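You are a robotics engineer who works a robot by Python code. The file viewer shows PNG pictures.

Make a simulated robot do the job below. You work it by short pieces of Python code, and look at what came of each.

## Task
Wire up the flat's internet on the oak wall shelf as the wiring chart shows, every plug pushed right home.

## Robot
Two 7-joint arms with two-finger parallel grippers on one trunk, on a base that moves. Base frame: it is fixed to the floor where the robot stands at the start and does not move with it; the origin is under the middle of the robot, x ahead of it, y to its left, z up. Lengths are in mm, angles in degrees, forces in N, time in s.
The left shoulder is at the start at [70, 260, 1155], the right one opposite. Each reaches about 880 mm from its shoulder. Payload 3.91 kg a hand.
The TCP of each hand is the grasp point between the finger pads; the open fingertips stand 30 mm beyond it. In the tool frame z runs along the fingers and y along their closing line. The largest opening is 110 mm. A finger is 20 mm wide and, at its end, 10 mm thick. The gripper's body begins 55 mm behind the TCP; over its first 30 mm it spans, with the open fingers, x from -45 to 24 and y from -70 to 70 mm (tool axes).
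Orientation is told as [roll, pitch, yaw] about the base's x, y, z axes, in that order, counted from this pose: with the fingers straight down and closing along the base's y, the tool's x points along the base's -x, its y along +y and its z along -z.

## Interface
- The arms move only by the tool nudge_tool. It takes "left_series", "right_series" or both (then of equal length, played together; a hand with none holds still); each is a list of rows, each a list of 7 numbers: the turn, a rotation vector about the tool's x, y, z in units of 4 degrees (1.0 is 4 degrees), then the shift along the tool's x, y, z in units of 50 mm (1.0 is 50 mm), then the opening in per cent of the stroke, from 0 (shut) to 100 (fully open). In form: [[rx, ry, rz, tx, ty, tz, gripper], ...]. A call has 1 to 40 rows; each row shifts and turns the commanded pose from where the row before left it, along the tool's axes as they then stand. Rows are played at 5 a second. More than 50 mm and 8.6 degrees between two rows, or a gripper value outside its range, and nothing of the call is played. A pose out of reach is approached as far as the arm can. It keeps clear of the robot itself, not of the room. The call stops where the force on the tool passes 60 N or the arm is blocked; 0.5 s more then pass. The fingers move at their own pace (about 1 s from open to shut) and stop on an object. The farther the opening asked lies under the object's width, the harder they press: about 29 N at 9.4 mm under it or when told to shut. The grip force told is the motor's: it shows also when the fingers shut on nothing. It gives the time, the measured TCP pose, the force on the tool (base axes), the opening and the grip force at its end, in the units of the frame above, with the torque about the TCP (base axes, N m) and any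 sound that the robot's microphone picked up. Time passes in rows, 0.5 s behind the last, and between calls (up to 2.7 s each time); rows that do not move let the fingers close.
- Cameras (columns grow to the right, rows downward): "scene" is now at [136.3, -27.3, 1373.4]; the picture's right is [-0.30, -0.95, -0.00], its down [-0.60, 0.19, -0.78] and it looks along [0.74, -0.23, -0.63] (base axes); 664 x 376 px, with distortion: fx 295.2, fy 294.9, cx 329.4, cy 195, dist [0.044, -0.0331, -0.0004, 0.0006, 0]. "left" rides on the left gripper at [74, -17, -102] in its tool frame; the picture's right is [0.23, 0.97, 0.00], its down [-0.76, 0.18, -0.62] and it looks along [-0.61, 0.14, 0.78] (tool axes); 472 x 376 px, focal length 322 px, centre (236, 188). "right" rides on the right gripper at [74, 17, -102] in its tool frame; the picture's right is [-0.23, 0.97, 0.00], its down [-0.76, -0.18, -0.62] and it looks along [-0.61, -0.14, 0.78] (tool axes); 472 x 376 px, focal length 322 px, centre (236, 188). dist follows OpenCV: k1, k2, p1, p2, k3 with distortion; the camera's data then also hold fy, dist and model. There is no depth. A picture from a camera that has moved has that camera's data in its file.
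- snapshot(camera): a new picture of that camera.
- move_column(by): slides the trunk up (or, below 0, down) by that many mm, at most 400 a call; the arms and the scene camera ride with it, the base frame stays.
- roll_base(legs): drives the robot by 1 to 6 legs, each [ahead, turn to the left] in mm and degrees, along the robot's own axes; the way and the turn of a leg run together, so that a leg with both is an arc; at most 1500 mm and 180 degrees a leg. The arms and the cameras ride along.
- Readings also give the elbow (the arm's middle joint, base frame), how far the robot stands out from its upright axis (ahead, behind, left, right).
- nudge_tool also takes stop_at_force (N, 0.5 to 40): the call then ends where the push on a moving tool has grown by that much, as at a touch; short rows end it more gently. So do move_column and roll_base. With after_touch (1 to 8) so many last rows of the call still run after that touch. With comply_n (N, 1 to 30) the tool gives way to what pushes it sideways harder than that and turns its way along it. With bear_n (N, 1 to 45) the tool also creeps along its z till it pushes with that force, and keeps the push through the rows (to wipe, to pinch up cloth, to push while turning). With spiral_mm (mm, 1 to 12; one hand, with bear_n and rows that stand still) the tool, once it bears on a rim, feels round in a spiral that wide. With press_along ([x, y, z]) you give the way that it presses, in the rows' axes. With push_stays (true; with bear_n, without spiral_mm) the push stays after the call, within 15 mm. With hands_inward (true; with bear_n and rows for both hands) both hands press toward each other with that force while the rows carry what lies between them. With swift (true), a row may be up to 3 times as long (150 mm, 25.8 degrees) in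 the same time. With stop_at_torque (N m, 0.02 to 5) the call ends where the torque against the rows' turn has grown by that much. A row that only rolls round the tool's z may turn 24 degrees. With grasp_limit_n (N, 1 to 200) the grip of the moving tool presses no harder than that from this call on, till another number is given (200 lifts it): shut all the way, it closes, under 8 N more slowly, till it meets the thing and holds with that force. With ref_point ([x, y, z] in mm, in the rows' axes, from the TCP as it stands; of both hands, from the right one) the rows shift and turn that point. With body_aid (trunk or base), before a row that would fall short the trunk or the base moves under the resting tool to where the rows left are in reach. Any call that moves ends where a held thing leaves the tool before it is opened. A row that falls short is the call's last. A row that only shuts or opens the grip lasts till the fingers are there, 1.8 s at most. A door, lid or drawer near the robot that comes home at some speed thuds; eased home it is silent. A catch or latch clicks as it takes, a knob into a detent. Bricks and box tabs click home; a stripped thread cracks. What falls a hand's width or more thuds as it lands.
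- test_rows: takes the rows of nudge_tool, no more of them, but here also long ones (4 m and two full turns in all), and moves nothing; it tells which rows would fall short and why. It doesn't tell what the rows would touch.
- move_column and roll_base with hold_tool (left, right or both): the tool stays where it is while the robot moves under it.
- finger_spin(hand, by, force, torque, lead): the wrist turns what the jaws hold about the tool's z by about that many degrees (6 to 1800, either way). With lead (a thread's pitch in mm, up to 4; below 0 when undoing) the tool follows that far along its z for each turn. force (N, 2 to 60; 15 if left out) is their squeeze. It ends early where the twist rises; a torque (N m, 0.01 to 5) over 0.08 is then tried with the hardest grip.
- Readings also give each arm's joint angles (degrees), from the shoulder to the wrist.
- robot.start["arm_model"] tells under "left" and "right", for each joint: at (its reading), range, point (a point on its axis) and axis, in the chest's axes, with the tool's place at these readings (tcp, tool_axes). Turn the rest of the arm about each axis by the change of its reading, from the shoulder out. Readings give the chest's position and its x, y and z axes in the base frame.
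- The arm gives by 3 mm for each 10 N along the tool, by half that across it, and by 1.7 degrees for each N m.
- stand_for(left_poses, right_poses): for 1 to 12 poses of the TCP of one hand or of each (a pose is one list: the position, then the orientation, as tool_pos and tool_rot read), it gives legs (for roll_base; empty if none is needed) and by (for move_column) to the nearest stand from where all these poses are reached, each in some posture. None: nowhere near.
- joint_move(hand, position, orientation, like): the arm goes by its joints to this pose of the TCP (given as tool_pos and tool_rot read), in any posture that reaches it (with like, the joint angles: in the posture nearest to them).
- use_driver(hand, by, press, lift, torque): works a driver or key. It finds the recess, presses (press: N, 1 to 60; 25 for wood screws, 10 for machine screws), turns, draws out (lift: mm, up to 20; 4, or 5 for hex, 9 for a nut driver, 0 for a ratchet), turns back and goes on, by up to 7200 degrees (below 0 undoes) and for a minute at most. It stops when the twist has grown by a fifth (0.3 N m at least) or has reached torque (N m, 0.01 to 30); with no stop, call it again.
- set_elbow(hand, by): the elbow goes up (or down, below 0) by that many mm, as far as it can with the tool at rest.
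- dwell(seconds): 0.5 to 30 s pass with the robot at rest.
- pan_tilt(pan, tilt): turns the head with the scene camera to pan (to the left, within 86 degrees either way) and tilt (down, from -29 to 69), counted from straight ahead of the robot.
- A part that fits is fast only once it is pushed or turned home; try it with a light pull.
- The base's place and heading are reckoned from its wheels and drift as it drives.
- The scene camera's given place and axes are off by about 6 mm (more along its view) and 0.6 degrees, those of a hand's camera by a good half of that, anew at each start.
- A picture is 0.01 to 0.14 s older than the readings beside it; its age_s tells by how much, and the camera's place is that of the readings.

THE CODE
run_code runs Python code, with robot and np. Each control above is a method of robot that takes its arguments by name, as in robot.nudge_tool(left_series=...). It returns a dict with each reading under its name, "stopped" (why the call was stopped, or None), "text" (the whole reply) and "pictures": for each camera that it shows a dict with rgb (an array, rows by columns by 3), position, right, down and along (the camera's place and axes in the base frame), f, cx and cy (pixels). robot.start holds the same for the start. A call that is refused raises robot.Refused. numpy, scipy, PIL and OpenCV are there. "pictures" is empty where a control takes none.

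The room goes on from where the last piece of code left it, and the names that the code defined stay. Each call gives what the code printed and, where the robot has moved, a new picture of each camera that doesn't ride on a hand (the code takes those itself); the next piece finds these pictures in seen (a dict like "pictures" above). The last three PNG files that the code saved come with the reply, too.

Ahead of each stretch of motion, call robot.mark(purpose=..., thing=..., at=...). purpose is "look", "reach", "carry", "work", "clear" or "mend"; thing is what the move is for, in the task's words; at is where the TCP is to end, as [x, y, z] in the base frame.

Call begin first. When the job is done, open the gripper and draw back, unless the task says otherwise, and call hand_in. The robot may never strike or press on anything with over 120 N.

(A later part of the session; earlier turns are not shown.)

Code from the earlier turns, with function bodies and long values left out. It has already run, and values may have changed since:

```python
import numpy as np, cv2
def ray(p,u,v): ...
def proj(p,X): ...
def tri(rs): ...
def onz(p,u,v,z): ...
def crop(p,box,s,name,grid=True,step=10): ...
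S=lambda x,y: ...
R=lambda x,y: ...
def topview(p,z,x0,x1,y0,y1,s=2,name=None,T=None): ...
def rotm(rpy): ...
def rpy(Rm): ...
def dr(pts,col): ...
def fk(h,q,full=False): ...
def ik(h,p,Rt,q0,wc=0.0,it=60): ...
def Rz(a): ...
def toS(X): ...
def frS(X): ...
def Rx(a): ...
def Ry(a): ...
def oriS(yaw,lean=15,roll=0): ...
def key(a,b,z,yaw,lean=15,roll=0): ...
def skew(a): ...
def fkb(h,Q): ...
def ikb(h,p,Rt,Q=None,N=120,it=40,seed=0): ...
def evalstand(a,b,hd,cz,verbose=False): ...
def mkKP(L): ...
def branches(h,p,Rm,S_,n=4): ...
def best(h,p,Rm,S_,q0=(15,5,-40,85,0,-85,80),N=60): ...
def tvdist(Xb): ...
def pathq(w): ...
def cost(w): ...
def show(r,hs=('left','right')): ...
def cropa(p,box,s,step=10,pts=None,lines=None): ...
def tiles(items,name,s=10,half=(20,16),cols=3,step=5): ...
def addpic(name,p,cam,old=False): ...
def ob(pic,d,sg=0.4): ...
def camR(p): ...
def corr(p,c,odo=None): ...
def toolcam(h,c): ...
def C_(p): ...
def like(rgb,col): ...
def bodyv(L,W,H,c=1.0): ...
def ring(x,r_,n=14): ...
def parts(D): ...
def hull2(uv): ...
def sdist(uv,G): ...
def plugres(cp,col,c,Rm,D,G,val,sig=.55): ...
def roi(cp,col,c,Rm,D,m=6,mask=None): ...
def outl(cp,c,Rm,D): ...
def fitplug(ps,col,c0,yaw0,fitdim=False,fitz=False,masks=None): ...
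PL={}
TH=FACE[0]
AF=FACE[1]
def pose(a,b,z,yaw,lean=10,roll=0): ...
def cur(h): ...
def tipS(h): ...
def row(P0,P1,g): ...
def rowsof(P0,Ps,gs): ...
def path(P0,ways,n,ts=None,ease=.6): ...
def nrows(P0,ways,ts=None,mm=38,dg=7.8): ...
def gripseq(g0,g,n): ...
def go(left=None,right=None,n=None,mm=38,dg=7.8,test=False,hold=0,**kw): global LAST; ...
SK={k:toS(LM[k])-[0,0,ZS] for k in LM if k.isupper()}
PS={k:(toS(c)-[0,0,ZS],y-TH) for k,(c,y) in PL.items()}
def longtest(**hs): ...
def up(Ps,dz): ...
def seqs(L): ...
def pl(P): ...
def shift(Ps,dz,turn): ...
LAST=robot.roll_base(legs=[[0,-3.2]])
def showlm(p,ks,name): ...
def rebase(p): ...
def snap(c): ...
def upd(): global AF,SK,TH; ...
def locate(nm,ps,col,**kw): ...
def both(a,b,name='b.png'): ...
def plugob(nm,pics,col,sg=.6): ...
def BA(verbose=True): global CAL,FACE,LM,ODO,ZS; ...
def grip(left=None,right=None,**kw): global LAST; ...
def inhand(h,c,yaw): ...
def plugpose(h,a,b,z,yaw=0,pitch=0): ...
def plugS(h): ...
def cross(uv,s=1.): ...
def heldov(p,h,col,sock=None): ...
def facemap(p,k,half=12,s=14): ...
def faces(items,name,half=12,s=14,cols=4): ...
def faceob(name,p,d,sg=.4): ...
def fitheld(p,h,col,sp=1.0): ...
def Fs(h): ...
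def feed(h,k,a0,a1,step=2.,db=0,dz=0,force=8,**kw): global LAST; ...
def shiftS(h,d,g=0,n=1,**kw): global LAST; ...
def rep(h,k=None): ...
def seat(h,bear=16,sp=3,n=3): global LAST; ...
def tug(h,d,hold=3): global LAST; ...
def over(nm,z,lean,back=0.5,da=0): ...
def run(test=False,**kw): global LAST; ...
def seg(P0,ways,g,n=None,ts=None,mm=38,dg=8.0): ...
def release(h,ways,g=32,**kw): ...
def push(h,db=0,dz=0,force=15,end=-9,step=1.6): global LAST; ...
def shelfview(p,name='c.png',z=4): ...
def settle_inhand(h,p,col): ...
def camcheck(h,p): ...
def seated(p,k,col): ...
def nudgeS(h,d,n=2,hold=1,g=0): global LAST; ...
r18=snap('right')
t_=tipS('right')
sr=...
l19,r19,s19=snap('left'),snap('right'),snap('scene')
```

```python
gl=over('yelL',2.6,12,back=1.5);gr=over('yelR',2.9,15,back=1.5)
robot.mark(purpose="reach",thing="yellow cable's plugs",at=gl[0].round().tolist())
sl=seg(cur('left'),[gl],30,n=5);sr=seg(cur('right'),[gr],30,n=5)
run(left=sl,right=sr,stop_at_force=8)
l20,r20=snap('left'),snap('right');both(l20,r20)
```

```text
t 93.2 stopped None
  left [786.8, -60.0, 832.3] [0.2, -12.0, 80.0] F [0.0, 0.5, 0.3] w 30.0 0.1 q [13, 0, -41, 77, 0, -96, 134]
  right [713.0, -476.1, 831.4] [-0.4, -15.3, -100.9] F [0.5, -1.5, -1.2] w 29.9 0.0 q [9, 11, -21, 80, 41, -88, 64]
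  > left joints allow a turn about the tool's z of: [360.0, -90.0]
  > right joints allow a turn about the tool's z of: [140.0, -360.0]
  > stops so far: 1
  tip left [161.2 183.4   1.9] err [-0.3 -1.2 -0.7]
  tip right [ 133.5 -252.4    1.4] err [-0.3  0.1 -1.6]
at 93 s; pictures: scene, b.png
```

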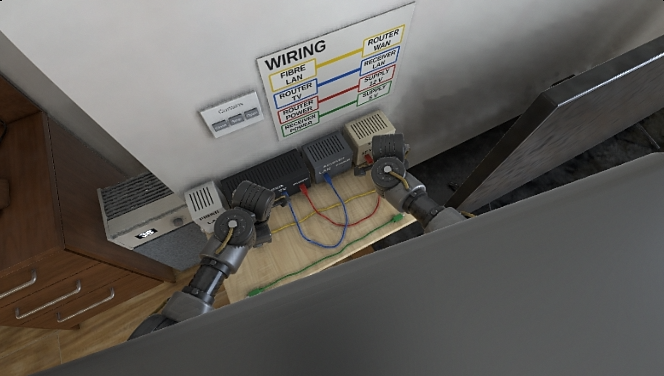

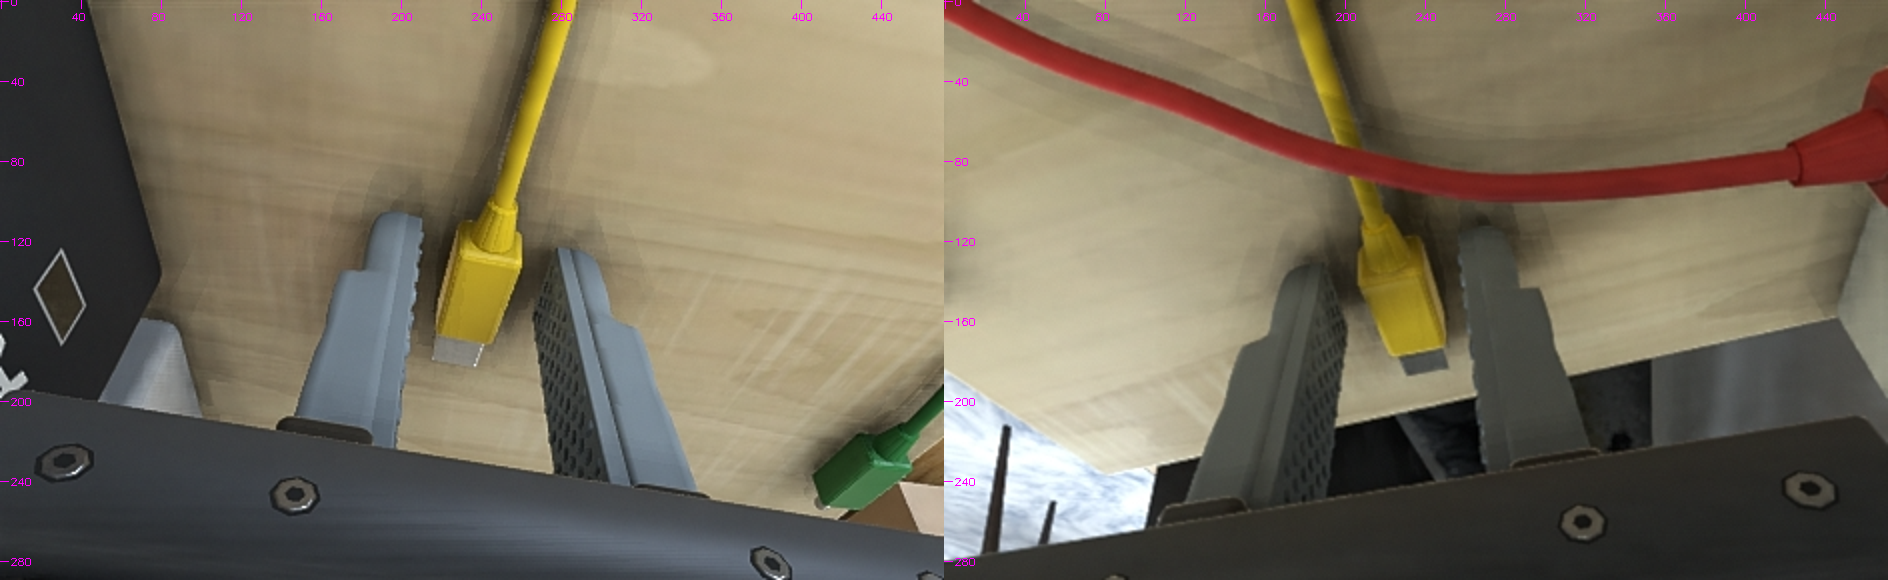

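```python
z12={h:tipS(h)[2] for h in ('left','right')}
grip(left=[18,0,0],right=[18,0,0])
l21,r21=snap('left'),snap('right')
tiles([settle_inhand('left',l21,'yellow'),settle_inhand('right',r21,'yellow')],'a.png',s=7,half=(45,52),cols=2,step=10)
print(plugS('left'),plugS('right'))
wl=[plugpose('left',150,185,18,88),plugpose('left',95,185,42,89,-2),plugpose('left',-8,185,54,88,-4)]
wr=[plugpose('right',124,-253,18,-93),plugpose('right',80,-253,42,-91),plugpose('right',-8,-252,54,-90)]
ts=[0,.15,.48,1]
sl=seg(cur('left'),wl,0,16,ts);sr=seg(cur('right'),wr,0,16,ts)
run(left=sl,right=sr,test=True)
```

```text
t 94.6 stopped None
  left [786.6, -59.7, 832.1] [0.2, -12.0, 80.0] F [-0.2, 0.2, 0.2] w 13.9 28.8 q [13, 0, -41, 77, 0, -96, 134]
  right [711.9, -475.9, 831.9] [-0.2, -15.4, -100.9] F [-0.4, 0.2, 0.6] w 13.8 28.9 q [9, 11, -21, 80, 41, -88, 64]
  > left joints allow a turn about the tool's z of: [360.0, -90.0]
  > right joints allow a turn about the tool's z of: [140.0, -360.0]
  > stops so far: 1
  tip left [161.  183.7   1.7]
  tip right [ 132.5 -252.4    1.9]
left in hand [-0.9  0.  25.7] 12.0
left along,side,up,pitch [0.68, -0.56, -0.03, 0.6]
[array([-1.6,  0. , 25.8]), np.float64(11.999929011117285)]
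right in hand [-1.2  0.  25.6] 15.4
right along,side,up,pitch [-0.33, 0.65, 0.11, -0.3]
[array([-0.9,  0. , 25.5]), np.float64(15.399910631713317)]
[161.  184.4   6.1] [ 132.5 -252.1    6.5]
16 every row is in reach
at 95 s; pictures: scene, a.png
```

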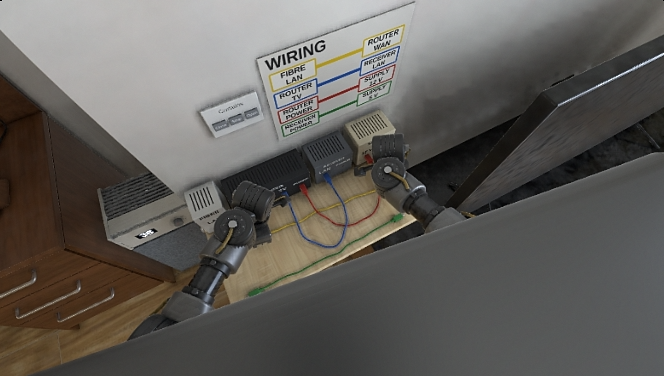

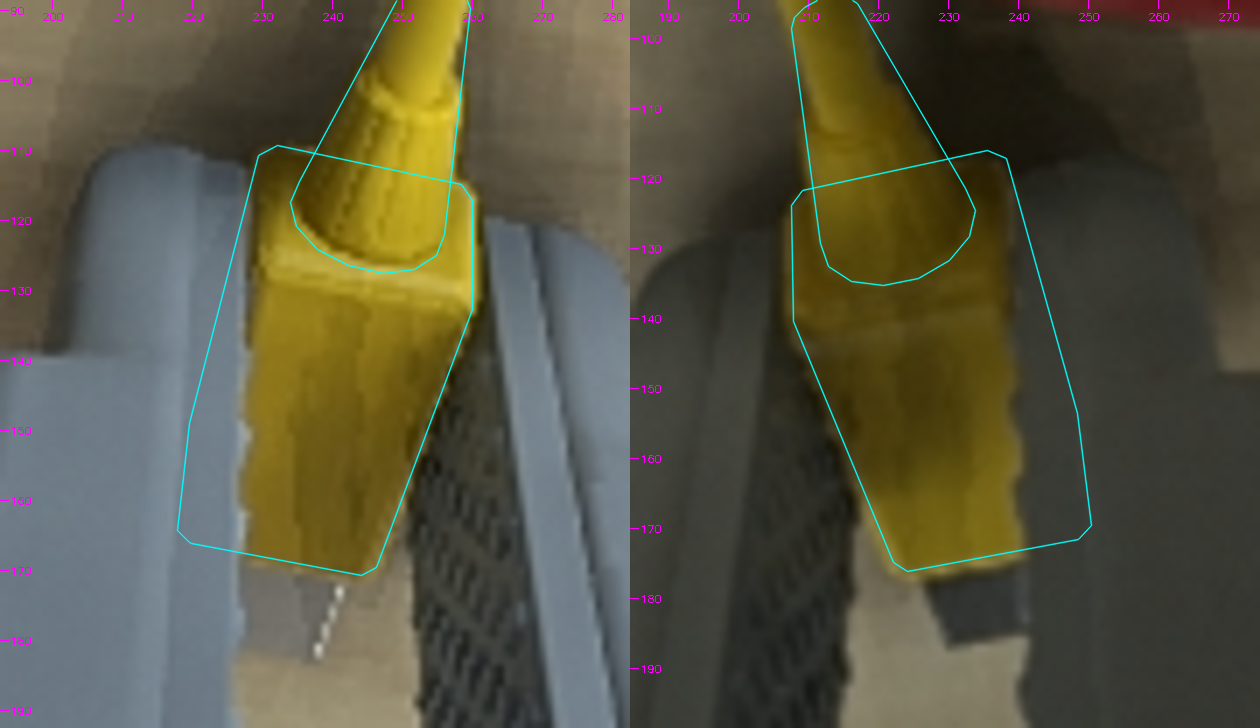

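```python
wl=[plugpose('left',150,184.3,18,87.5),plugpose('left',95,184.5,42,89,-2),plugpose('left',-8,184.5,54,89,-4)]
wr=[plugpose('right',124,-252,18,-93),plugpose('right',80,-252.3,42,-91),plugpose('right',-8,-252.5,54,-90)]
sl=seg(cur('left'),wl,0,16,ts);sr=seg(cur('right'),wr,0,16,ts)
robot.mark(purpose="carry",thing="yellow cable, out from under the red and blue loops",at=wl[-1][0].round().tolist())
run(left=sl,right=sr)
s22=snap('scene');shelfview(s22)
l22,r22=snap('left'),snap('right');both(l22,r22)
```

```text
t 98.2 stopped None
  left [617.9, -39.0, 879.6] [-0.2, -8.1, 82.5] F [0.2, -0.2, 0.3] w 13.9 28.9 q [-1, 9, -56, 107, 2, -106, 152]
  right [571.4, -460.3, 879.6] [-0.1, -15.1, -96.4] F [0.4, 0.0, -0.3] w 13.8 28.4 q [-10, 29, -31, 112, 48, -97, 71]
  > left joints allow a turn about the tool's z of: [140.0, -40.0]
  > right joints allow a turn about the tool's z of: [110.0, -300.0]
  > stops so far: 1
  tip left [ -9.1 183.3  48.8] err [-1.2 -0.3 -0.8]
  tip right [  -8.2 -252.6   49.5] err [-0.2  0.1  0.2]
at 98 s; pictures: scene, c.png, b.png
```

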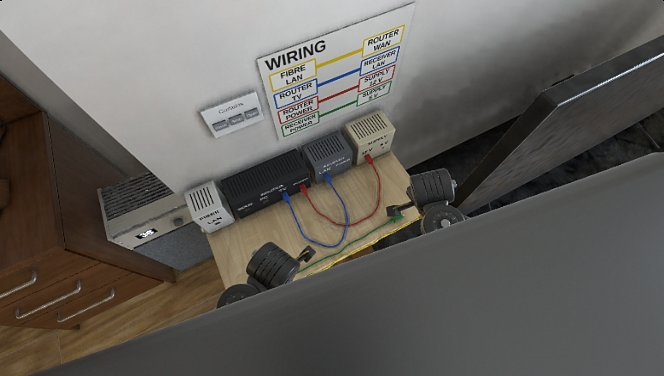

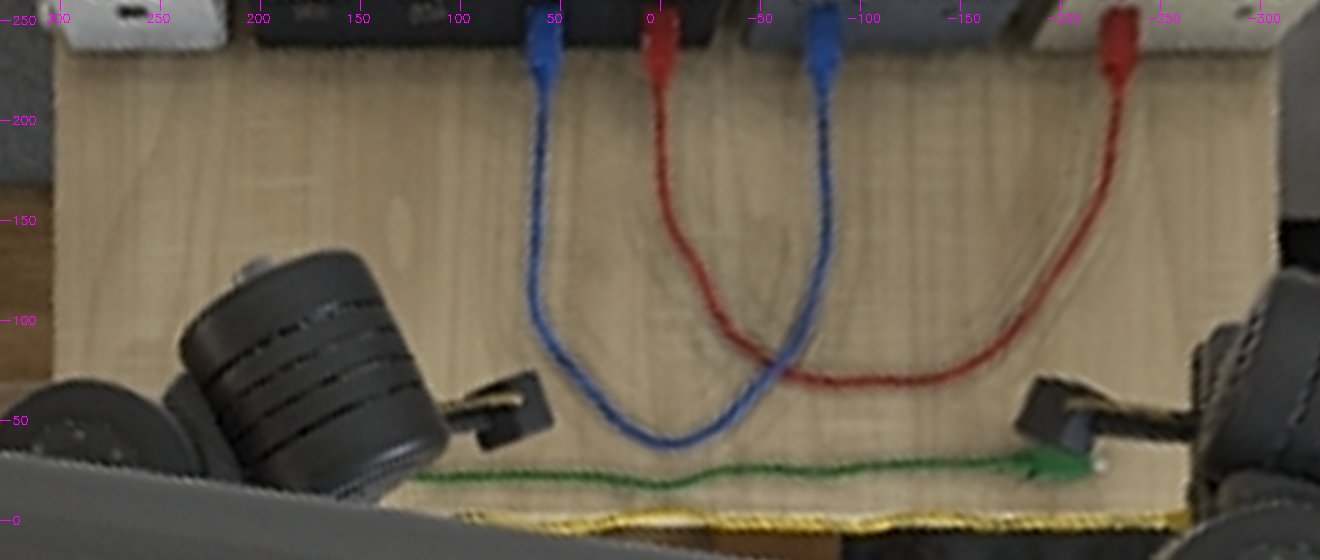

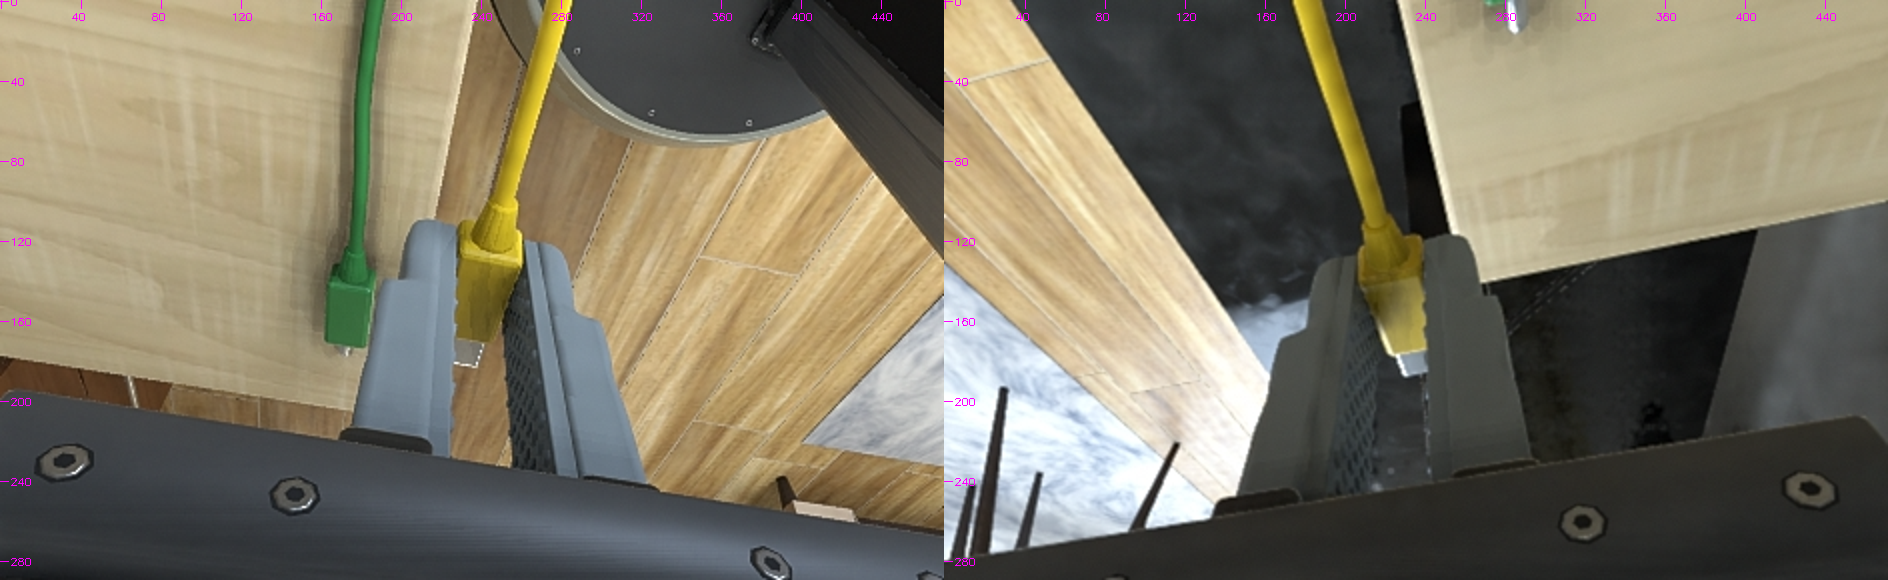

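```python
locate('grnL',[l22],'green')
wl=[plugpose('left',85,186,60,87,-3),plugpose('left',158,196,62,68),plugpose('left',190,248,52,16),plugpose('left',206.5,SK['FIB'][1],SK['FIB'][2]+1.0)]
wr=[plugpose('right',85,-247,80,-86),plugpose('right',156,-213,90,-66),plugpose('right',185,-5,84,-14),plugpose('right',203,86,62,0)]
ts=[0,.2,.42,.8,1]
n=max(nrows(cur('left'),wl,ts,dg=8.2),nrows(cur('right'),wr,ts,dg=8.2))
sl=seg(cur('left'),wl,0,n,ts);sr=seg(cur('right'),wr,0,n,ts)
run(left=sl,right=sr,test=True)
gL=over('grnL',2.6,12)
for ww in ([plugpose('right',206,172.6,40)],[plugpose('right',206,190,40)]):
    longtest(left=wl+[pose(210,262,70,0,12),pose(120,260,55,45,10),over('grnL',40,8),gL,pose(15,250,25,90,10),pose(15,250,25,90,10),pose(15,250,25,90,10)],right=wr+[wr[-1]]*5+ww+[(ww[0][0]+Rz(TH)[:,0]*25,ww[0][1])])
```

```text
grnL [ 25.  240.3   6.2] 89.6 0.146 
25 every row is in reach
every row is in reach
every row is in reach
at 98 s; pictures: scene
```

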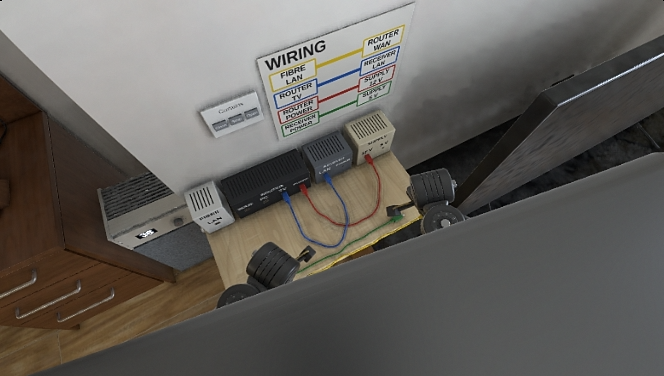

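```python
for bb in (100,120,140,160,200):
    print(bb,end=' ');longtest(left=wl+[wl[-1]],right=wr+[plugpose('right',203,bb,45,0)])
def links(h,P,q0=None):
    c=np.array(LAST['chest position']);A=np.array(LAST['chest axes']).T
    Q,err,mg,pts=ikb(h,A.T@(P[0]-c),A.T@P[1],[q0 if q0 is not None else LAST[h+'_joint angles']],it=60)
    W=pts[0]@A.T+c;T=lambda v:P[0]+P[1]@np.array(v,float);sy=-1 if h=='left' else 1
    return [(W[3],W[4],50),(W[4],W[5],58),(W[5],T([0,0,-110]),52),(T([-10,-30,-85]),T([-10,30,-85]),38),(T([74,17*sy,-102]),T([85,20*sy,-118]),24),(T([0,0,-50]),T([0,0,25]),22)]
def armgap(Pl,Pr,ql=None,qr=None):
    s_=np.linspace(0,1,12)[:,None];m=1e9
    for i,(a,b,r_) in enumerate(links('left',Pl,ql)):
        for j,(c,d,r2) in enumerate(links('right',Pr,qr)):
            dd=np.linalg.norm((a+(b-a)*s_)[:,None]-(c+(d-c)*s_)[None],axis=2).min()-r_-r2
            if dd<m: m=dd;w=(i,j)
    return round(m),w
qr=[25,-3,-50,75,-10,-80,60]
print('FIB/wait',armgap(wl[-1],wr[-1],[10,8,-30,92,0,-84,35],qr))
print('greenL pick/wait',armgap(gL,wr[-1],None,qr))
for P in (pose(15,250,25,90,10),pose(5,275,25,70,10),pose(0,280,30,50,12)):
    print('greenL held/WAN',armgap(P,plugpose('right',206,172.6,40),None,qr))
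```

```text
100 every row is in reach
120 every row is in reach
140 every row is in reach
160 every row is in reach
200 right hand would fall short: row 5 (row 5: the arm would meet the other arm; short by 27.0 mm and 0.0 degrees; another posture of the arm reaches the last pose; with body_aid the robot looks for a place from which the rows are in reach)
FIB/wait (39, (3, 3))
greenL pick/wait (16, (4, 4))
greenL held/WAN (2, (2, 4))
greenL held/WAN (23, (3, 4))
greenL held/WAN (30, (3, 4))
at 98 s; pictures: scene
```

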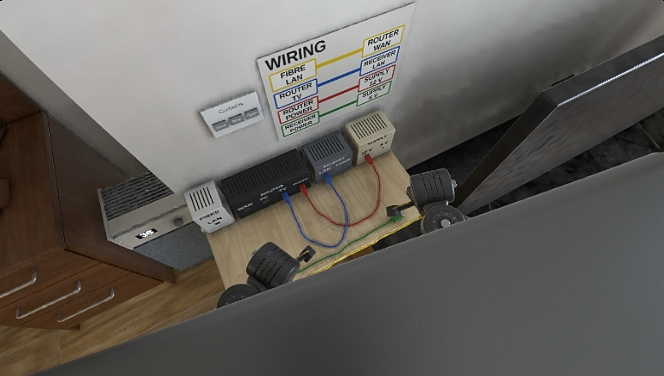

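```python
wr[-1]=plugpose('right',205,66,68,0);wr[-2]=plugpose('right',186,-20,86,-14)
n=max(nrows(cur('left'),wl,ts,dg=8.2),nrows(cur('right'),wr,ts,dg=8.2))
sl=seg(cur('left'),wl,0,n,ts);sr=seg(cur('right'),wr,0,n,ts)
run(left=sl,right=sr,test=True)
robot.mark(purpose="carry",thing="yellow cable to FIBRE LAN and ROUTER WAN",at=wl[-1][0].round().tolist())
run(left=sl+[sl[-1]]*2,right=sr);rep('left')
l23,r23,s23=snap('left'),snap('right'),snap('scene');both(l23,r23);camcheck('left',l23)
faces([(l23,'FIB'),(l23,'WAN'),(r23,'WAN')],'a.png',cols=3,s=20)
shelfview(s23)
```

```text
25 every row is in reach
t 104.0 stopped None
  left [833.6, 17.3, 865.8] [-0.2, -12.0, -6.2] F [-0.3, -0.9, 0.4] w 13.9 28.6 q [5, 7, -18, 94, -35, -85, 61]
  right [810.9, -176.0, 893.6] [-0.3, -15.5, -6.5] F [-0.2, 0.5, 0.6] w 13.8 29.0 q [14, -2, -43, 87, 11, -85, 25]
  > left joints allow a turn about the tool's z of: [350.0, -210.0]
  > right joints allow a turn about the tool's z of: [70.0, -350.0]
  > stops so far: 1
  tip left [205.  259.2  35.4] err [-0.8  1.  -0. ]
  tip right [205.9  64.5  63.6] err [ 0.5 -1.4  0.2]
  plug [205.7 259.2  39.8] FIB gap body-face 19.1 off [0.9 1. ] F [-0.2 -0.9  0.4] T [0.0, 0.03, 0.03]
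left given-rebased [1.5 0.7 1.5] [ 0.  -0.2 -0. ]
at 104 s; pictures: scene, b.png, a.png, c.png
```

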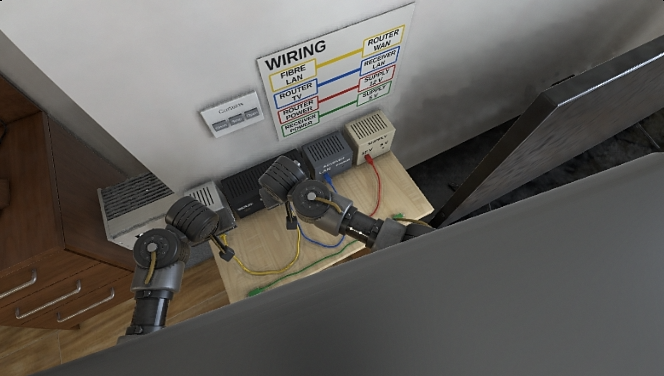

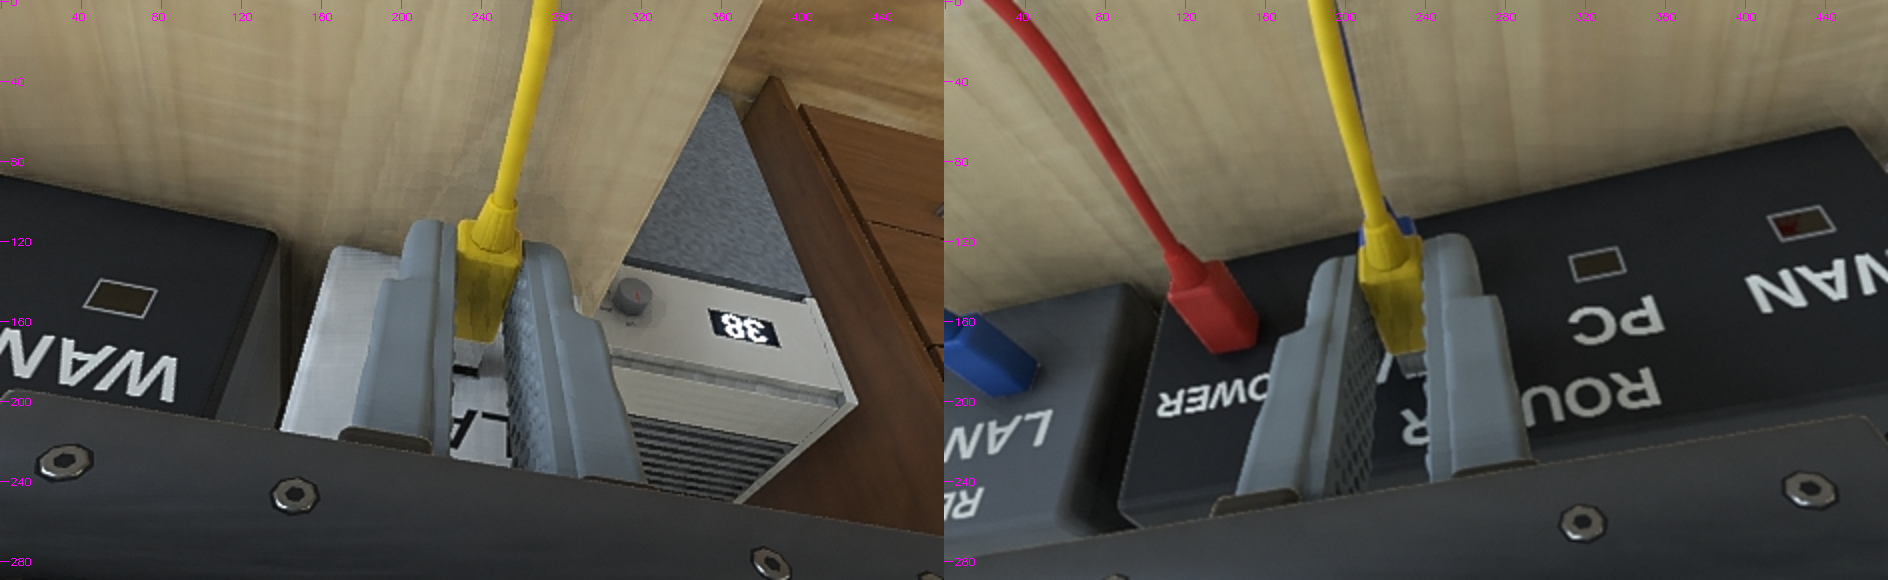

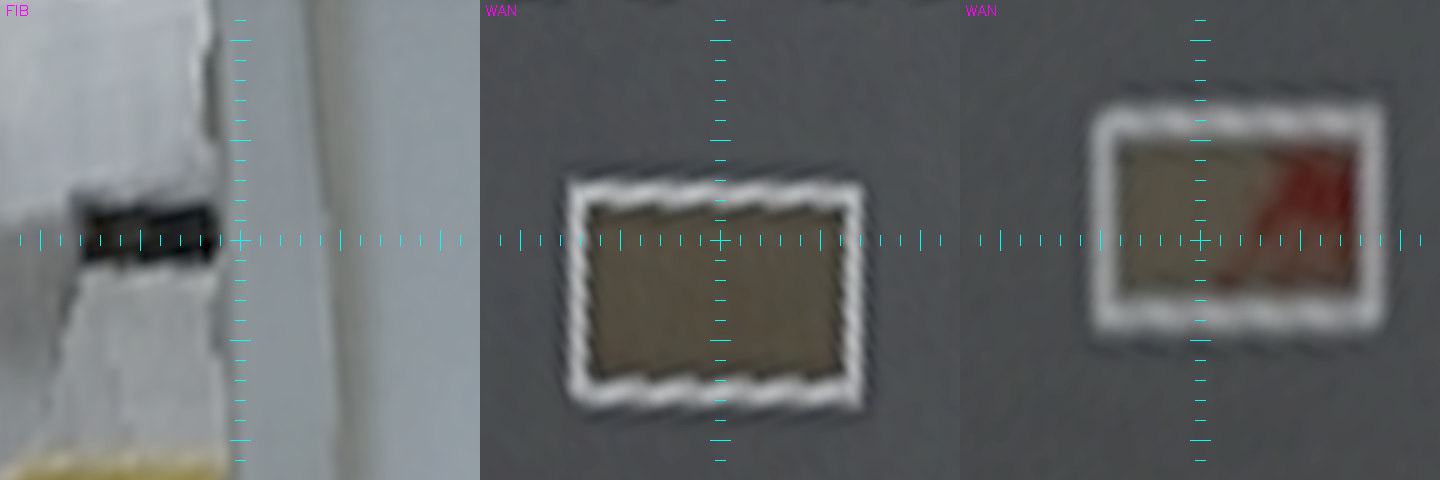

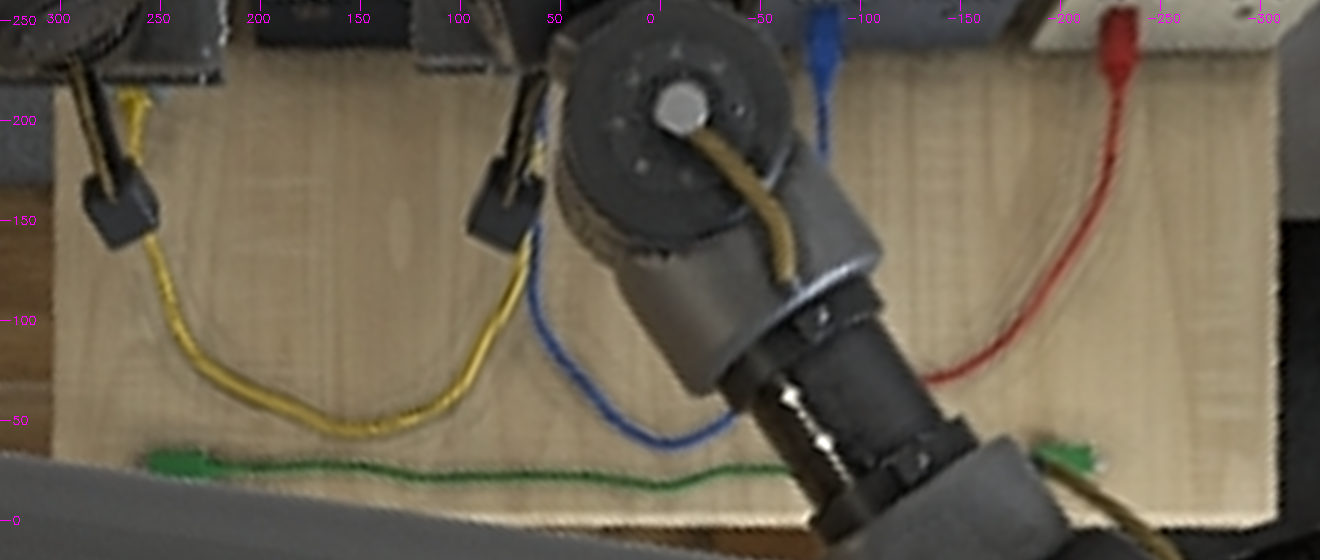

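```python
robot.mark(purpose="work",thing="yellow plug into FIBRE LAN",at=plugpose('left',AF-13.15,*SK['FIB'][1:])[0].round().tolist())
nudgeS('left',[3.5,.7,-1.5],hold=2)
l24=snap('left');camcheck('left',l24);faces([(l24,'FIB'),(l24,'WAN')],'a.png',cols=2,s=20)
```

```text
t 104.9 stopped None
  left [839.0, 16.0, 863.3] [-0.2, -12.0, -6.2] F [0.6, 0.1, 0.7] w 13.9 28.7 q [6, 7, -18, 93, -34, -84, 61]
  > left joints allow a turn about the tool's z of: [350.0, -210.0]
  > stops so far: 1
  plug [211.2 258.5  37.3] FIB gap body-face 13.5 off [ 0.2 -1.5] F [0.6 0.2 0.7] T [-0.01, 0.02, -0.01]
left given-rebased [0.5 2.4 2.2] [-0.1 -0.1  0. ]
at 105 s; pictures: scene, a.png
```

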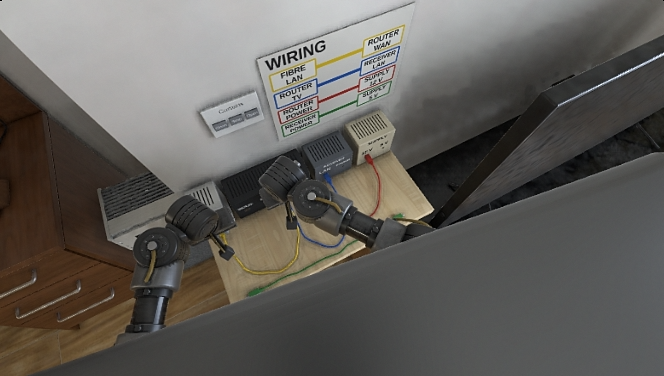

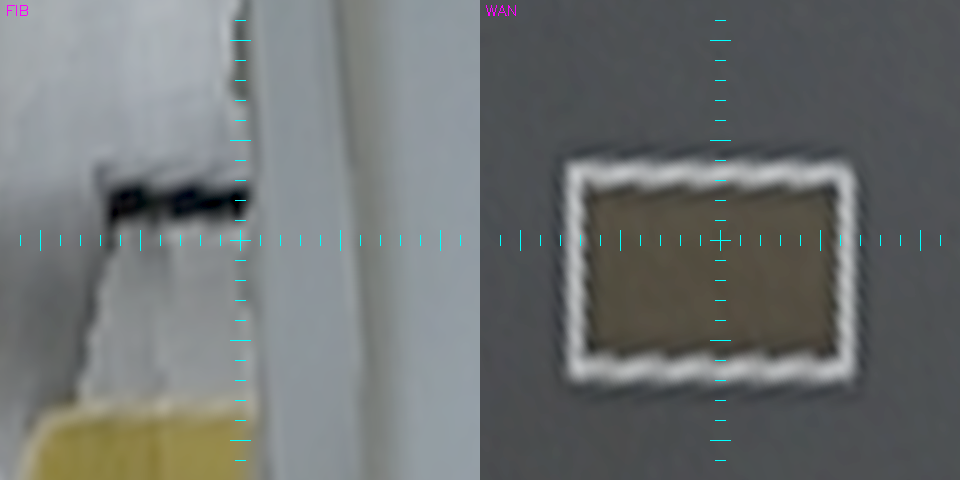

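```python
push('left',-.1,.5,force=16,end=-10)
l25=snap('left');tiles([(l25,236,160)],'a.png',s=7,half=(60,60),cols=1,step=10)
```

```text
t 108.4 stopped stopped in row 15 (left hand): the force on the tool changed by as much as was asked; the commanded pose now lies on the row's line, as far along as the tool got
  left [852.0, 16.3, 864.0] [0.0, -11.6, -6.5] F [-3.2, -0.1, 2.1] w 13.9 29.1 q [8, 6, -16, 90, -39, -85, 63]
  > left joints allow a turn about the tool's z of: [350.0, -210.0]
  > heard: snap
  > stops so far: 1
  > stopped in row 15 (left hand): the force on the tool changed by as much as was asked; the commanded pose now lies on the row's line, as far along as the tool got
  plug [223.9 260.3  38. ] FIB gap body-face 0.8 off [ 2.  -0.9] F [-3.2 -0.5  2.1] T [-0.01, -0.01, 0.0]
at 108 s; pictures: scene, a.png
```

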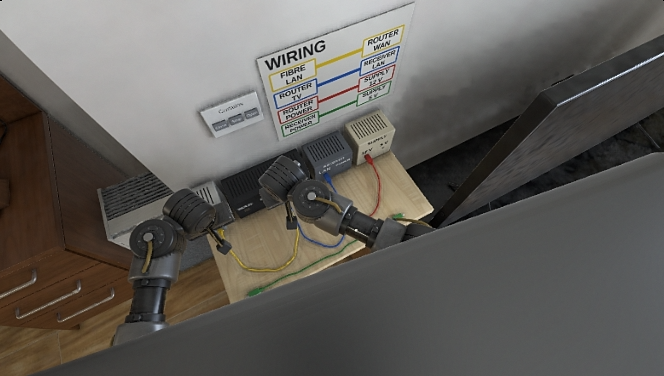

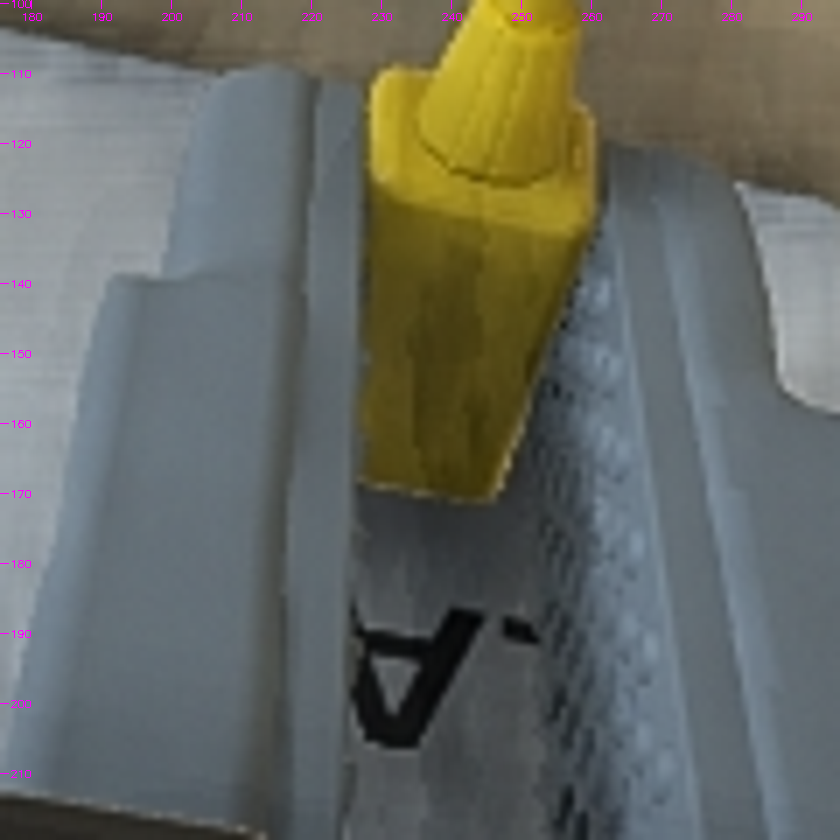

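```python
PS['grnL']=(np.array([26.5,241,6.2]),90.)
t_=tipS('left')
sl=release('left',[pose(t_[0]-6,t_[1]+1,t_[2]+25,0,12),pose(130,258,64,30,10),pose(45,245,50,75,9),over('grnL',38,8)],g=28)
print([armgap(P,cur('right'))[0] for P,g in sl[::2]],armgap(over('grnL',2.6,12),cur('right')))
run(left=sl,test=True)
robot.mark(purpose="clear",thing="yellow plug in FIBRE LAN, on to the green cable's plug",at=sl[-1][0][0].round().tolist())
run(left=sl+[sl[-1]])
l26,s26=snap('left'),snap('scene');both(l26,snap('right'));camcheck('left',l26)
tiles(locate('grnL',[l26],'green'),'a.png',s=5,half=(60,60),cols=1,step=10)
```

```text
[64, 62, 60, 58, 61, 50, 37, 28, 20, 16, 15] (29, (4, 4))
21 every row is in reach
t 113.2 stopped None
  left [659.9, 13.1, 868.0] [-0.4, -8.1, 84.0] F [0.5, -0.5, 0.1] w 27.8 0.0 q [-6, 10, -40, 108, -10, -103, 148]
  > left joints allow a turn about the tool's z of: [140.0, -50.0]
  > stops so far: 1
  tip left [ 26.8 239.8  37.2] err [ 0.1 -0.7 -0.8]
left given-rebased [-2.3 -1.1  0.7] [0.1 0.  0.1]
grnL [ 26.8 241.6   6.2] 90.7 0.147
at 113 s; pictures: scene, b.png, a.png
```

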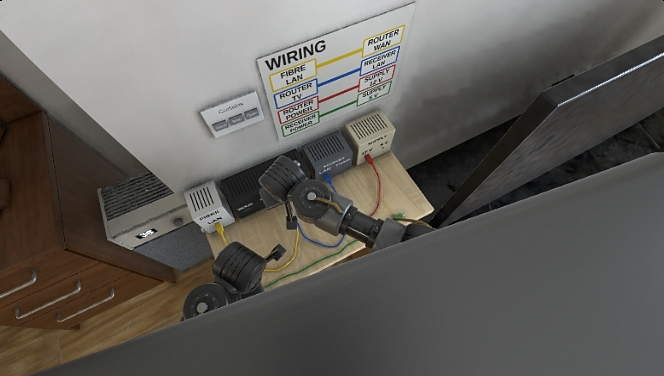

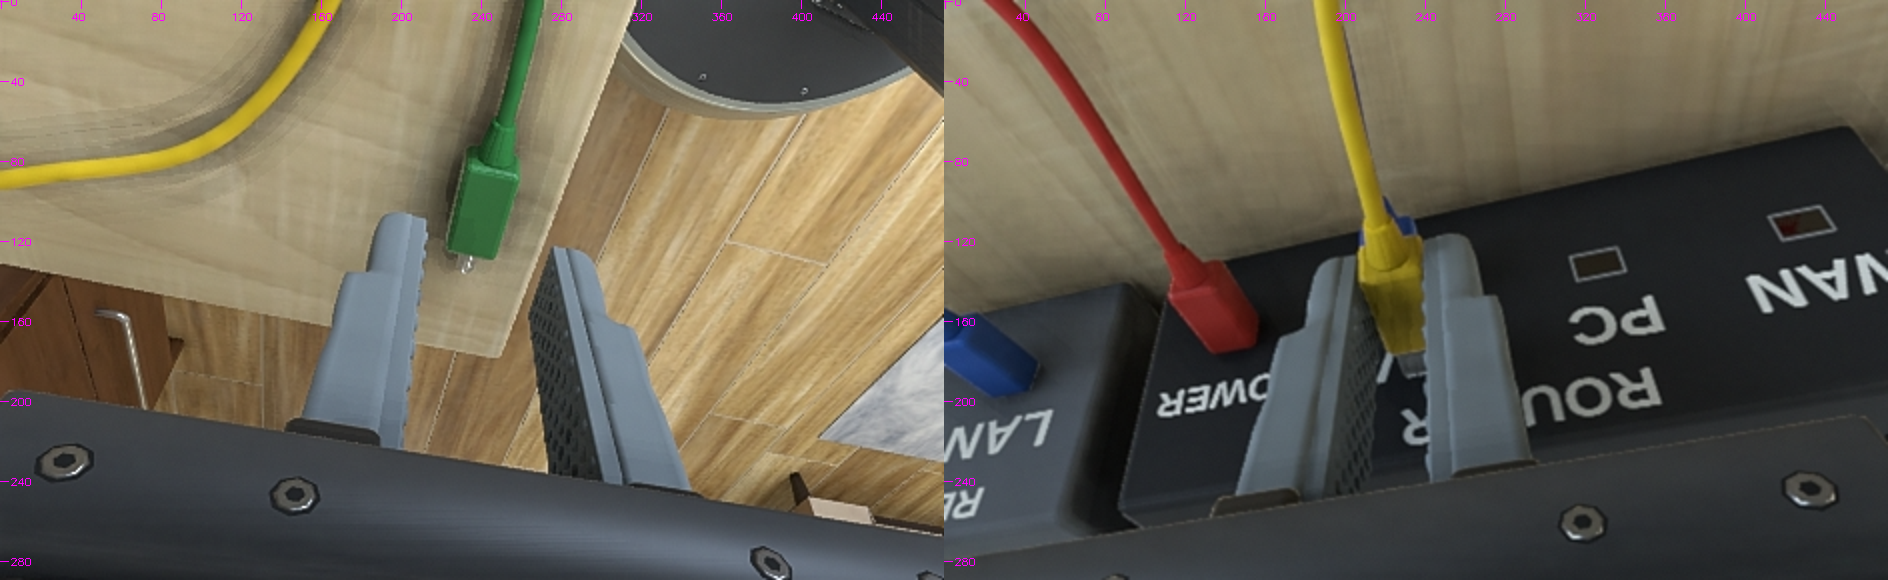

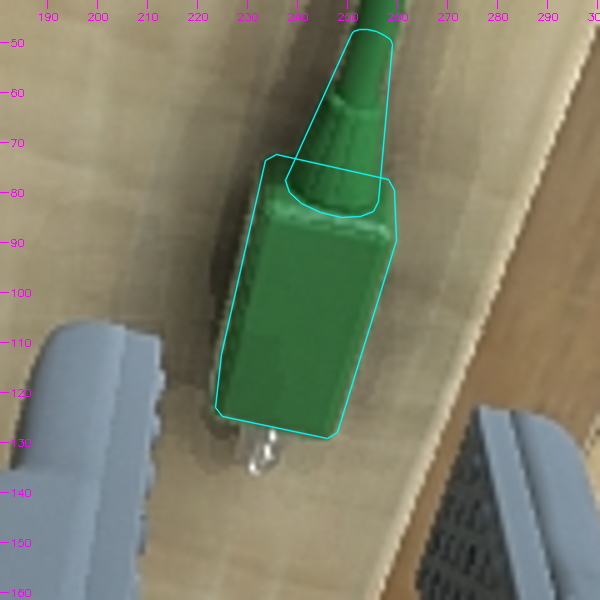

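```python
cS=toS(LAST['chest position']);hd0=np.degrees(np.arctan2(LAST['chest axes'][0][1],LAST['chest axes'][0][0]))-TH;print(cS,hd0)
for L in (12,15):
  for turn in (-16,-20,-24):
    for cz in (1425,1385):
        S_=(cS[0],cS[1],hd0+turn,cz)
        a=best('left',*key(226,-133,836,0,L),S_);b=best('left',*key(190,20,865,0,L),S_);c=best('right',*key(226,-274,836,0,15),S_)
        print(L,turn,cz,round(a[0]),a[1].round(),round(b[0]),round(c[0]))
```

```text
[-263.1  153.5 1426.1] -8.001821368801338
12 -16 1425 3 [ 42. -20. -47.  29. -19. -66.  90.] 22 35
12 -16 1385 7 [ 43. -16. -46.  40. -34. -74. 103.] 15 31
12 -20 1425 10 [ 41. -13. -47.  38. -28. -70. 100.] 21 33
12 -20 1385 11 [ 43. -12. -45.  44. -46. -75. 116.] 14 30
12 -24 1425 15 [ 42.  -8. -49.  42. -42. -68. 117.] 20 26
12 -24 1385 16 [ 46.  -7. -49.  46. -61. -70. 135.] 13 29
15 -16 1425 4 [ 41. -19. -52.  32. -19. -67.  93.] 23 35
15 -16 1385 7 [ 41. -16. -49.  44. -28. -76. 100.] 16 31
15 -20 1425 11 [ 40. -12. -51.  40. -27. -70. 103.] 22 33
15 -20 1385 12 [ 42. -11. -48.  47. -43. -76. 116.] 15 30
15 -24 1425 16 [ 40.  -7. -50.  46. -36. -71. 113.] 21 26
15 -24 1385 16 [ 45.  -7. -52.  48. -59. -71. 136.] 14 29
at 113 s; pictures: none, as the robot has not moved
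```

```python
gl=over('grnL',2.8,13,back=1.3)
robot.mark(purpose="reach",thing="green cable's left plug",at=gl[0].round().tolist())
run(left=seg(cur('left'),[gl],28,n=5),stop_at_force=8)
z12['left']=tipS('left')[2]
l27=snap('left');it0=locate('grnL',[l27],'green')
tiles(it0,'b.png',s=5,half=(60,60),cols=1,step=10)
for P in (pose(30,285,30,55,12),pose(30,295,30,60,12),pose(25,290,30,70,12),pose(25,280,25,45,12)):
    print(armgap(P,plugpose('right',206,172.6,40)),armgap(P,plugpose('right',200,140,55)),armgap(P,plugpose('right',200,172,75)))
```

```text
t 115.0 stopped None
  left [660.7, 12.1, 834.1] [0.2, -12.7, 84.2] F [0.2, -0.3, 0.3] w 27.8 0.1 q [-2, 10, -45, 100, -10, -101, 154]
  > left joints allow a turn about the tool's z of: [150.0, -70.0]
  > stops so far: 1
  tip left [ 27.3 241.3   3.7] err [0.7 1.2 1. ]
grnL [ 26.1 242.    6.2] 90.9 0.19 
(13, (3, 4)) (43, (3, 4)) (19, (2, 4))
(22, (3, 4)) (46, (4, 4)) (23, (2, 4))
(21, (1, 1)) (29, (4, 4)) (17, (2, 4))
(14, (3, 4)) (41, (3, 4)) (25, (2, 4))
at 115 s; pictures: scene, b.png
```

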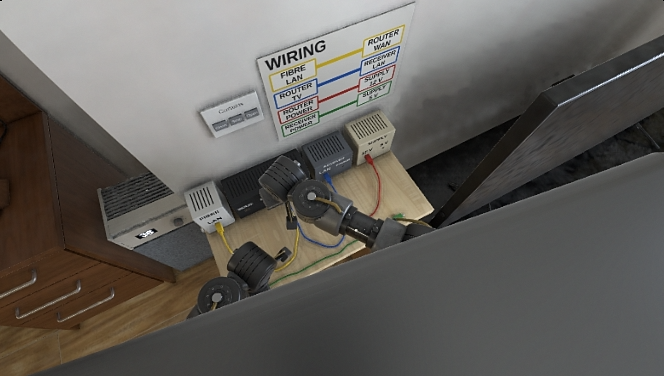

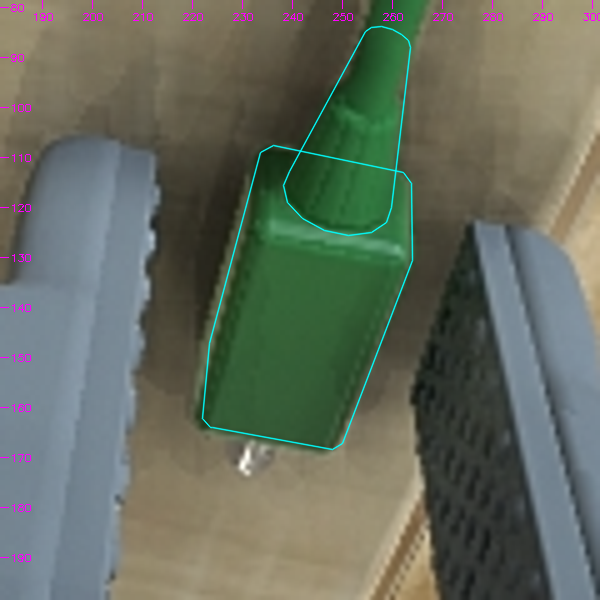

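```python
nudgeS('left',[-.8,-.4,-1.3],n=1,hold=0,g=18/1.1)
grip(left=[0,0,0])
z12['left']=(z12['left']-1.3+tipS('left')[2])/2
l28=snap('left');it=settle_inhand('left',l28,'green');tiles([it],'c.png',s=7,half=(45,52),cols=1,step=10)
sl=seg(cur('left'),[plugpose('left',28,255,22,87),plugpose('left',35,302,32,68)],0,n=8)
P0=cur('right')
sr=[(P0,0)]*3+seg(P0,[plugpose('right',204,115,62,0),plugpose('right',207,SK['WAN'][1]-.5,SK['WAN'][2]+1.2)],0,n=11)
sl2=sl+[sl[-1]]*(len(sr)-len(sl))
print([armgap(a[0],b[0])[0] for a,b in zip(sl2,sr)])
run(left=sl,right=sr,test=True)
```

```text
t 115.9 stopped None
  left [659.3, 8.7, 833.5] [0.2, -12.7, 84.2] F [-0.3, -0.6, 0.7] w 17.9 0.1 q [-2, 10, -45, 99, -10, -101, 154]
  > left joints allow a turn about the tool's z of: [160.0, -70.0]
  > stops so far: 1
  plug [ 26.3 238.4   7.6] FIB gap body-face 198.4 off [-19.9 -31.3] F [-0.2 -0.6  0.7] T [0.0, 0.01, -0.02]
t 117.1 stopped None
  left [659.4, 8.7, 833.4] [0.2, -12.7, 84.2] F [0.4, 0.1, -0.7] w 13.9 29.0 q [-2, 10, -45, 99, -10, -101, 154]
  > left joints allow a turn about the tool's z of: [160.0, -70.0]
  > stops so far: 1
  tip left [ 26.4 237.7   3. ]
left in hand [-0.7  0.  26.8] 12.7
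left along,side,up,pitch [1.9, -0.05, -0.01, 1.3]
[array([-2.6,  0. , 27.2]), np.float64(12.699925136750416)]
[25, 27, 34, 38, 43, 45, 46, 44, 37, 32, 29, 28, 28, 25]
14 every row is in reach
at 117 s; pictures: scene, c.png
```

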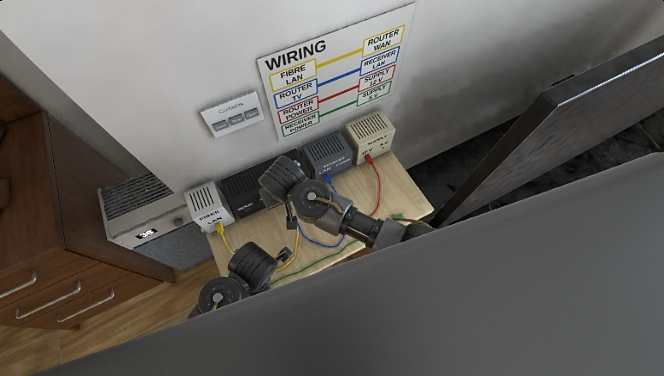

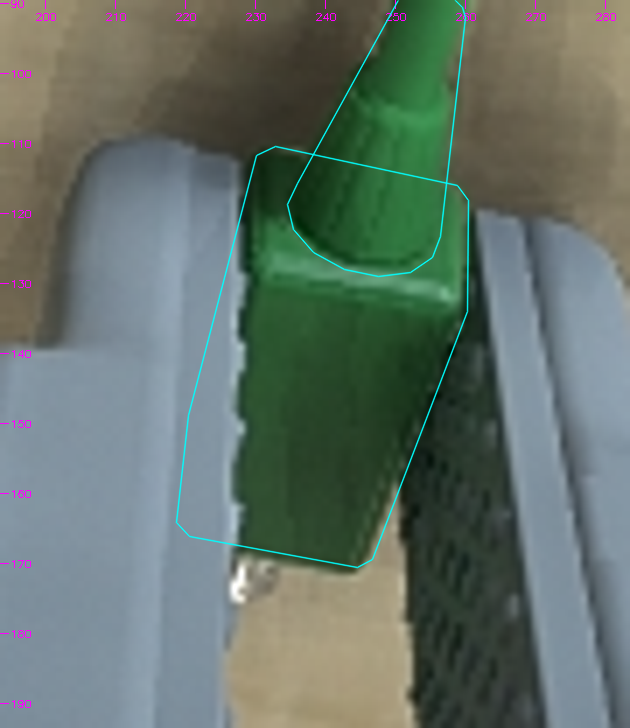

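```python
robot.mark(purpose="carry",thing="yellow plug to ROUTER WAN, green plug held clear",at=sr[-1][0][0].round().tolist())
run(left=sl,right=sr+[sr[-1]]*2);rep('right')
l29,r29,s29=snap('left'),snap('right'),snap('scene');both(l29,r29);camcheck('right',r29)
faces([(r29,'WAN'),(r29,'PC')],'a.png',cols=2,s=20)
shelfview(s29)
```

```text
t 121.4 stopped None
  left [671.9, 71.8, 856.8] [-0.2, -12.8, 61.6] F [0.0, 0.1, 0.4] w 13.9 29.0 q [-8, 18, -39, 111, -16, -99, 133]
  right [823.4, -70.2, 865.5] [-0.3, -15.5, -6.5] F [-0.4, -0.5, 0.2] w 13.8 29.1 q [24, -8, -56, 68, -17, -77, 65]
  > left joints allow a turn about the tool's z of: [140.0, -70.0]
  > right joints allow a turn about the tool's z of: [0.0, -350.0]
  > stops so far: 1
  tip left [ 34.5 301.4  26.5] err [ 0.1  1.1 -2.3]
  tip right [206.5 171.   35.5] err [-0.9 -1.   0.1]
  plug [206.1 171.   40.1] WAN gap body-face 18.6 off [-1.6  1.4] F [-0.3 -0.5  0.2] T [-0.02, -0.02, -0.03]
right given-rebased [-0.1  1.4 -1.5] [0.1 0.1 0.1]
at 121 s; pictures: scene, b.png, a.png, c.png
```

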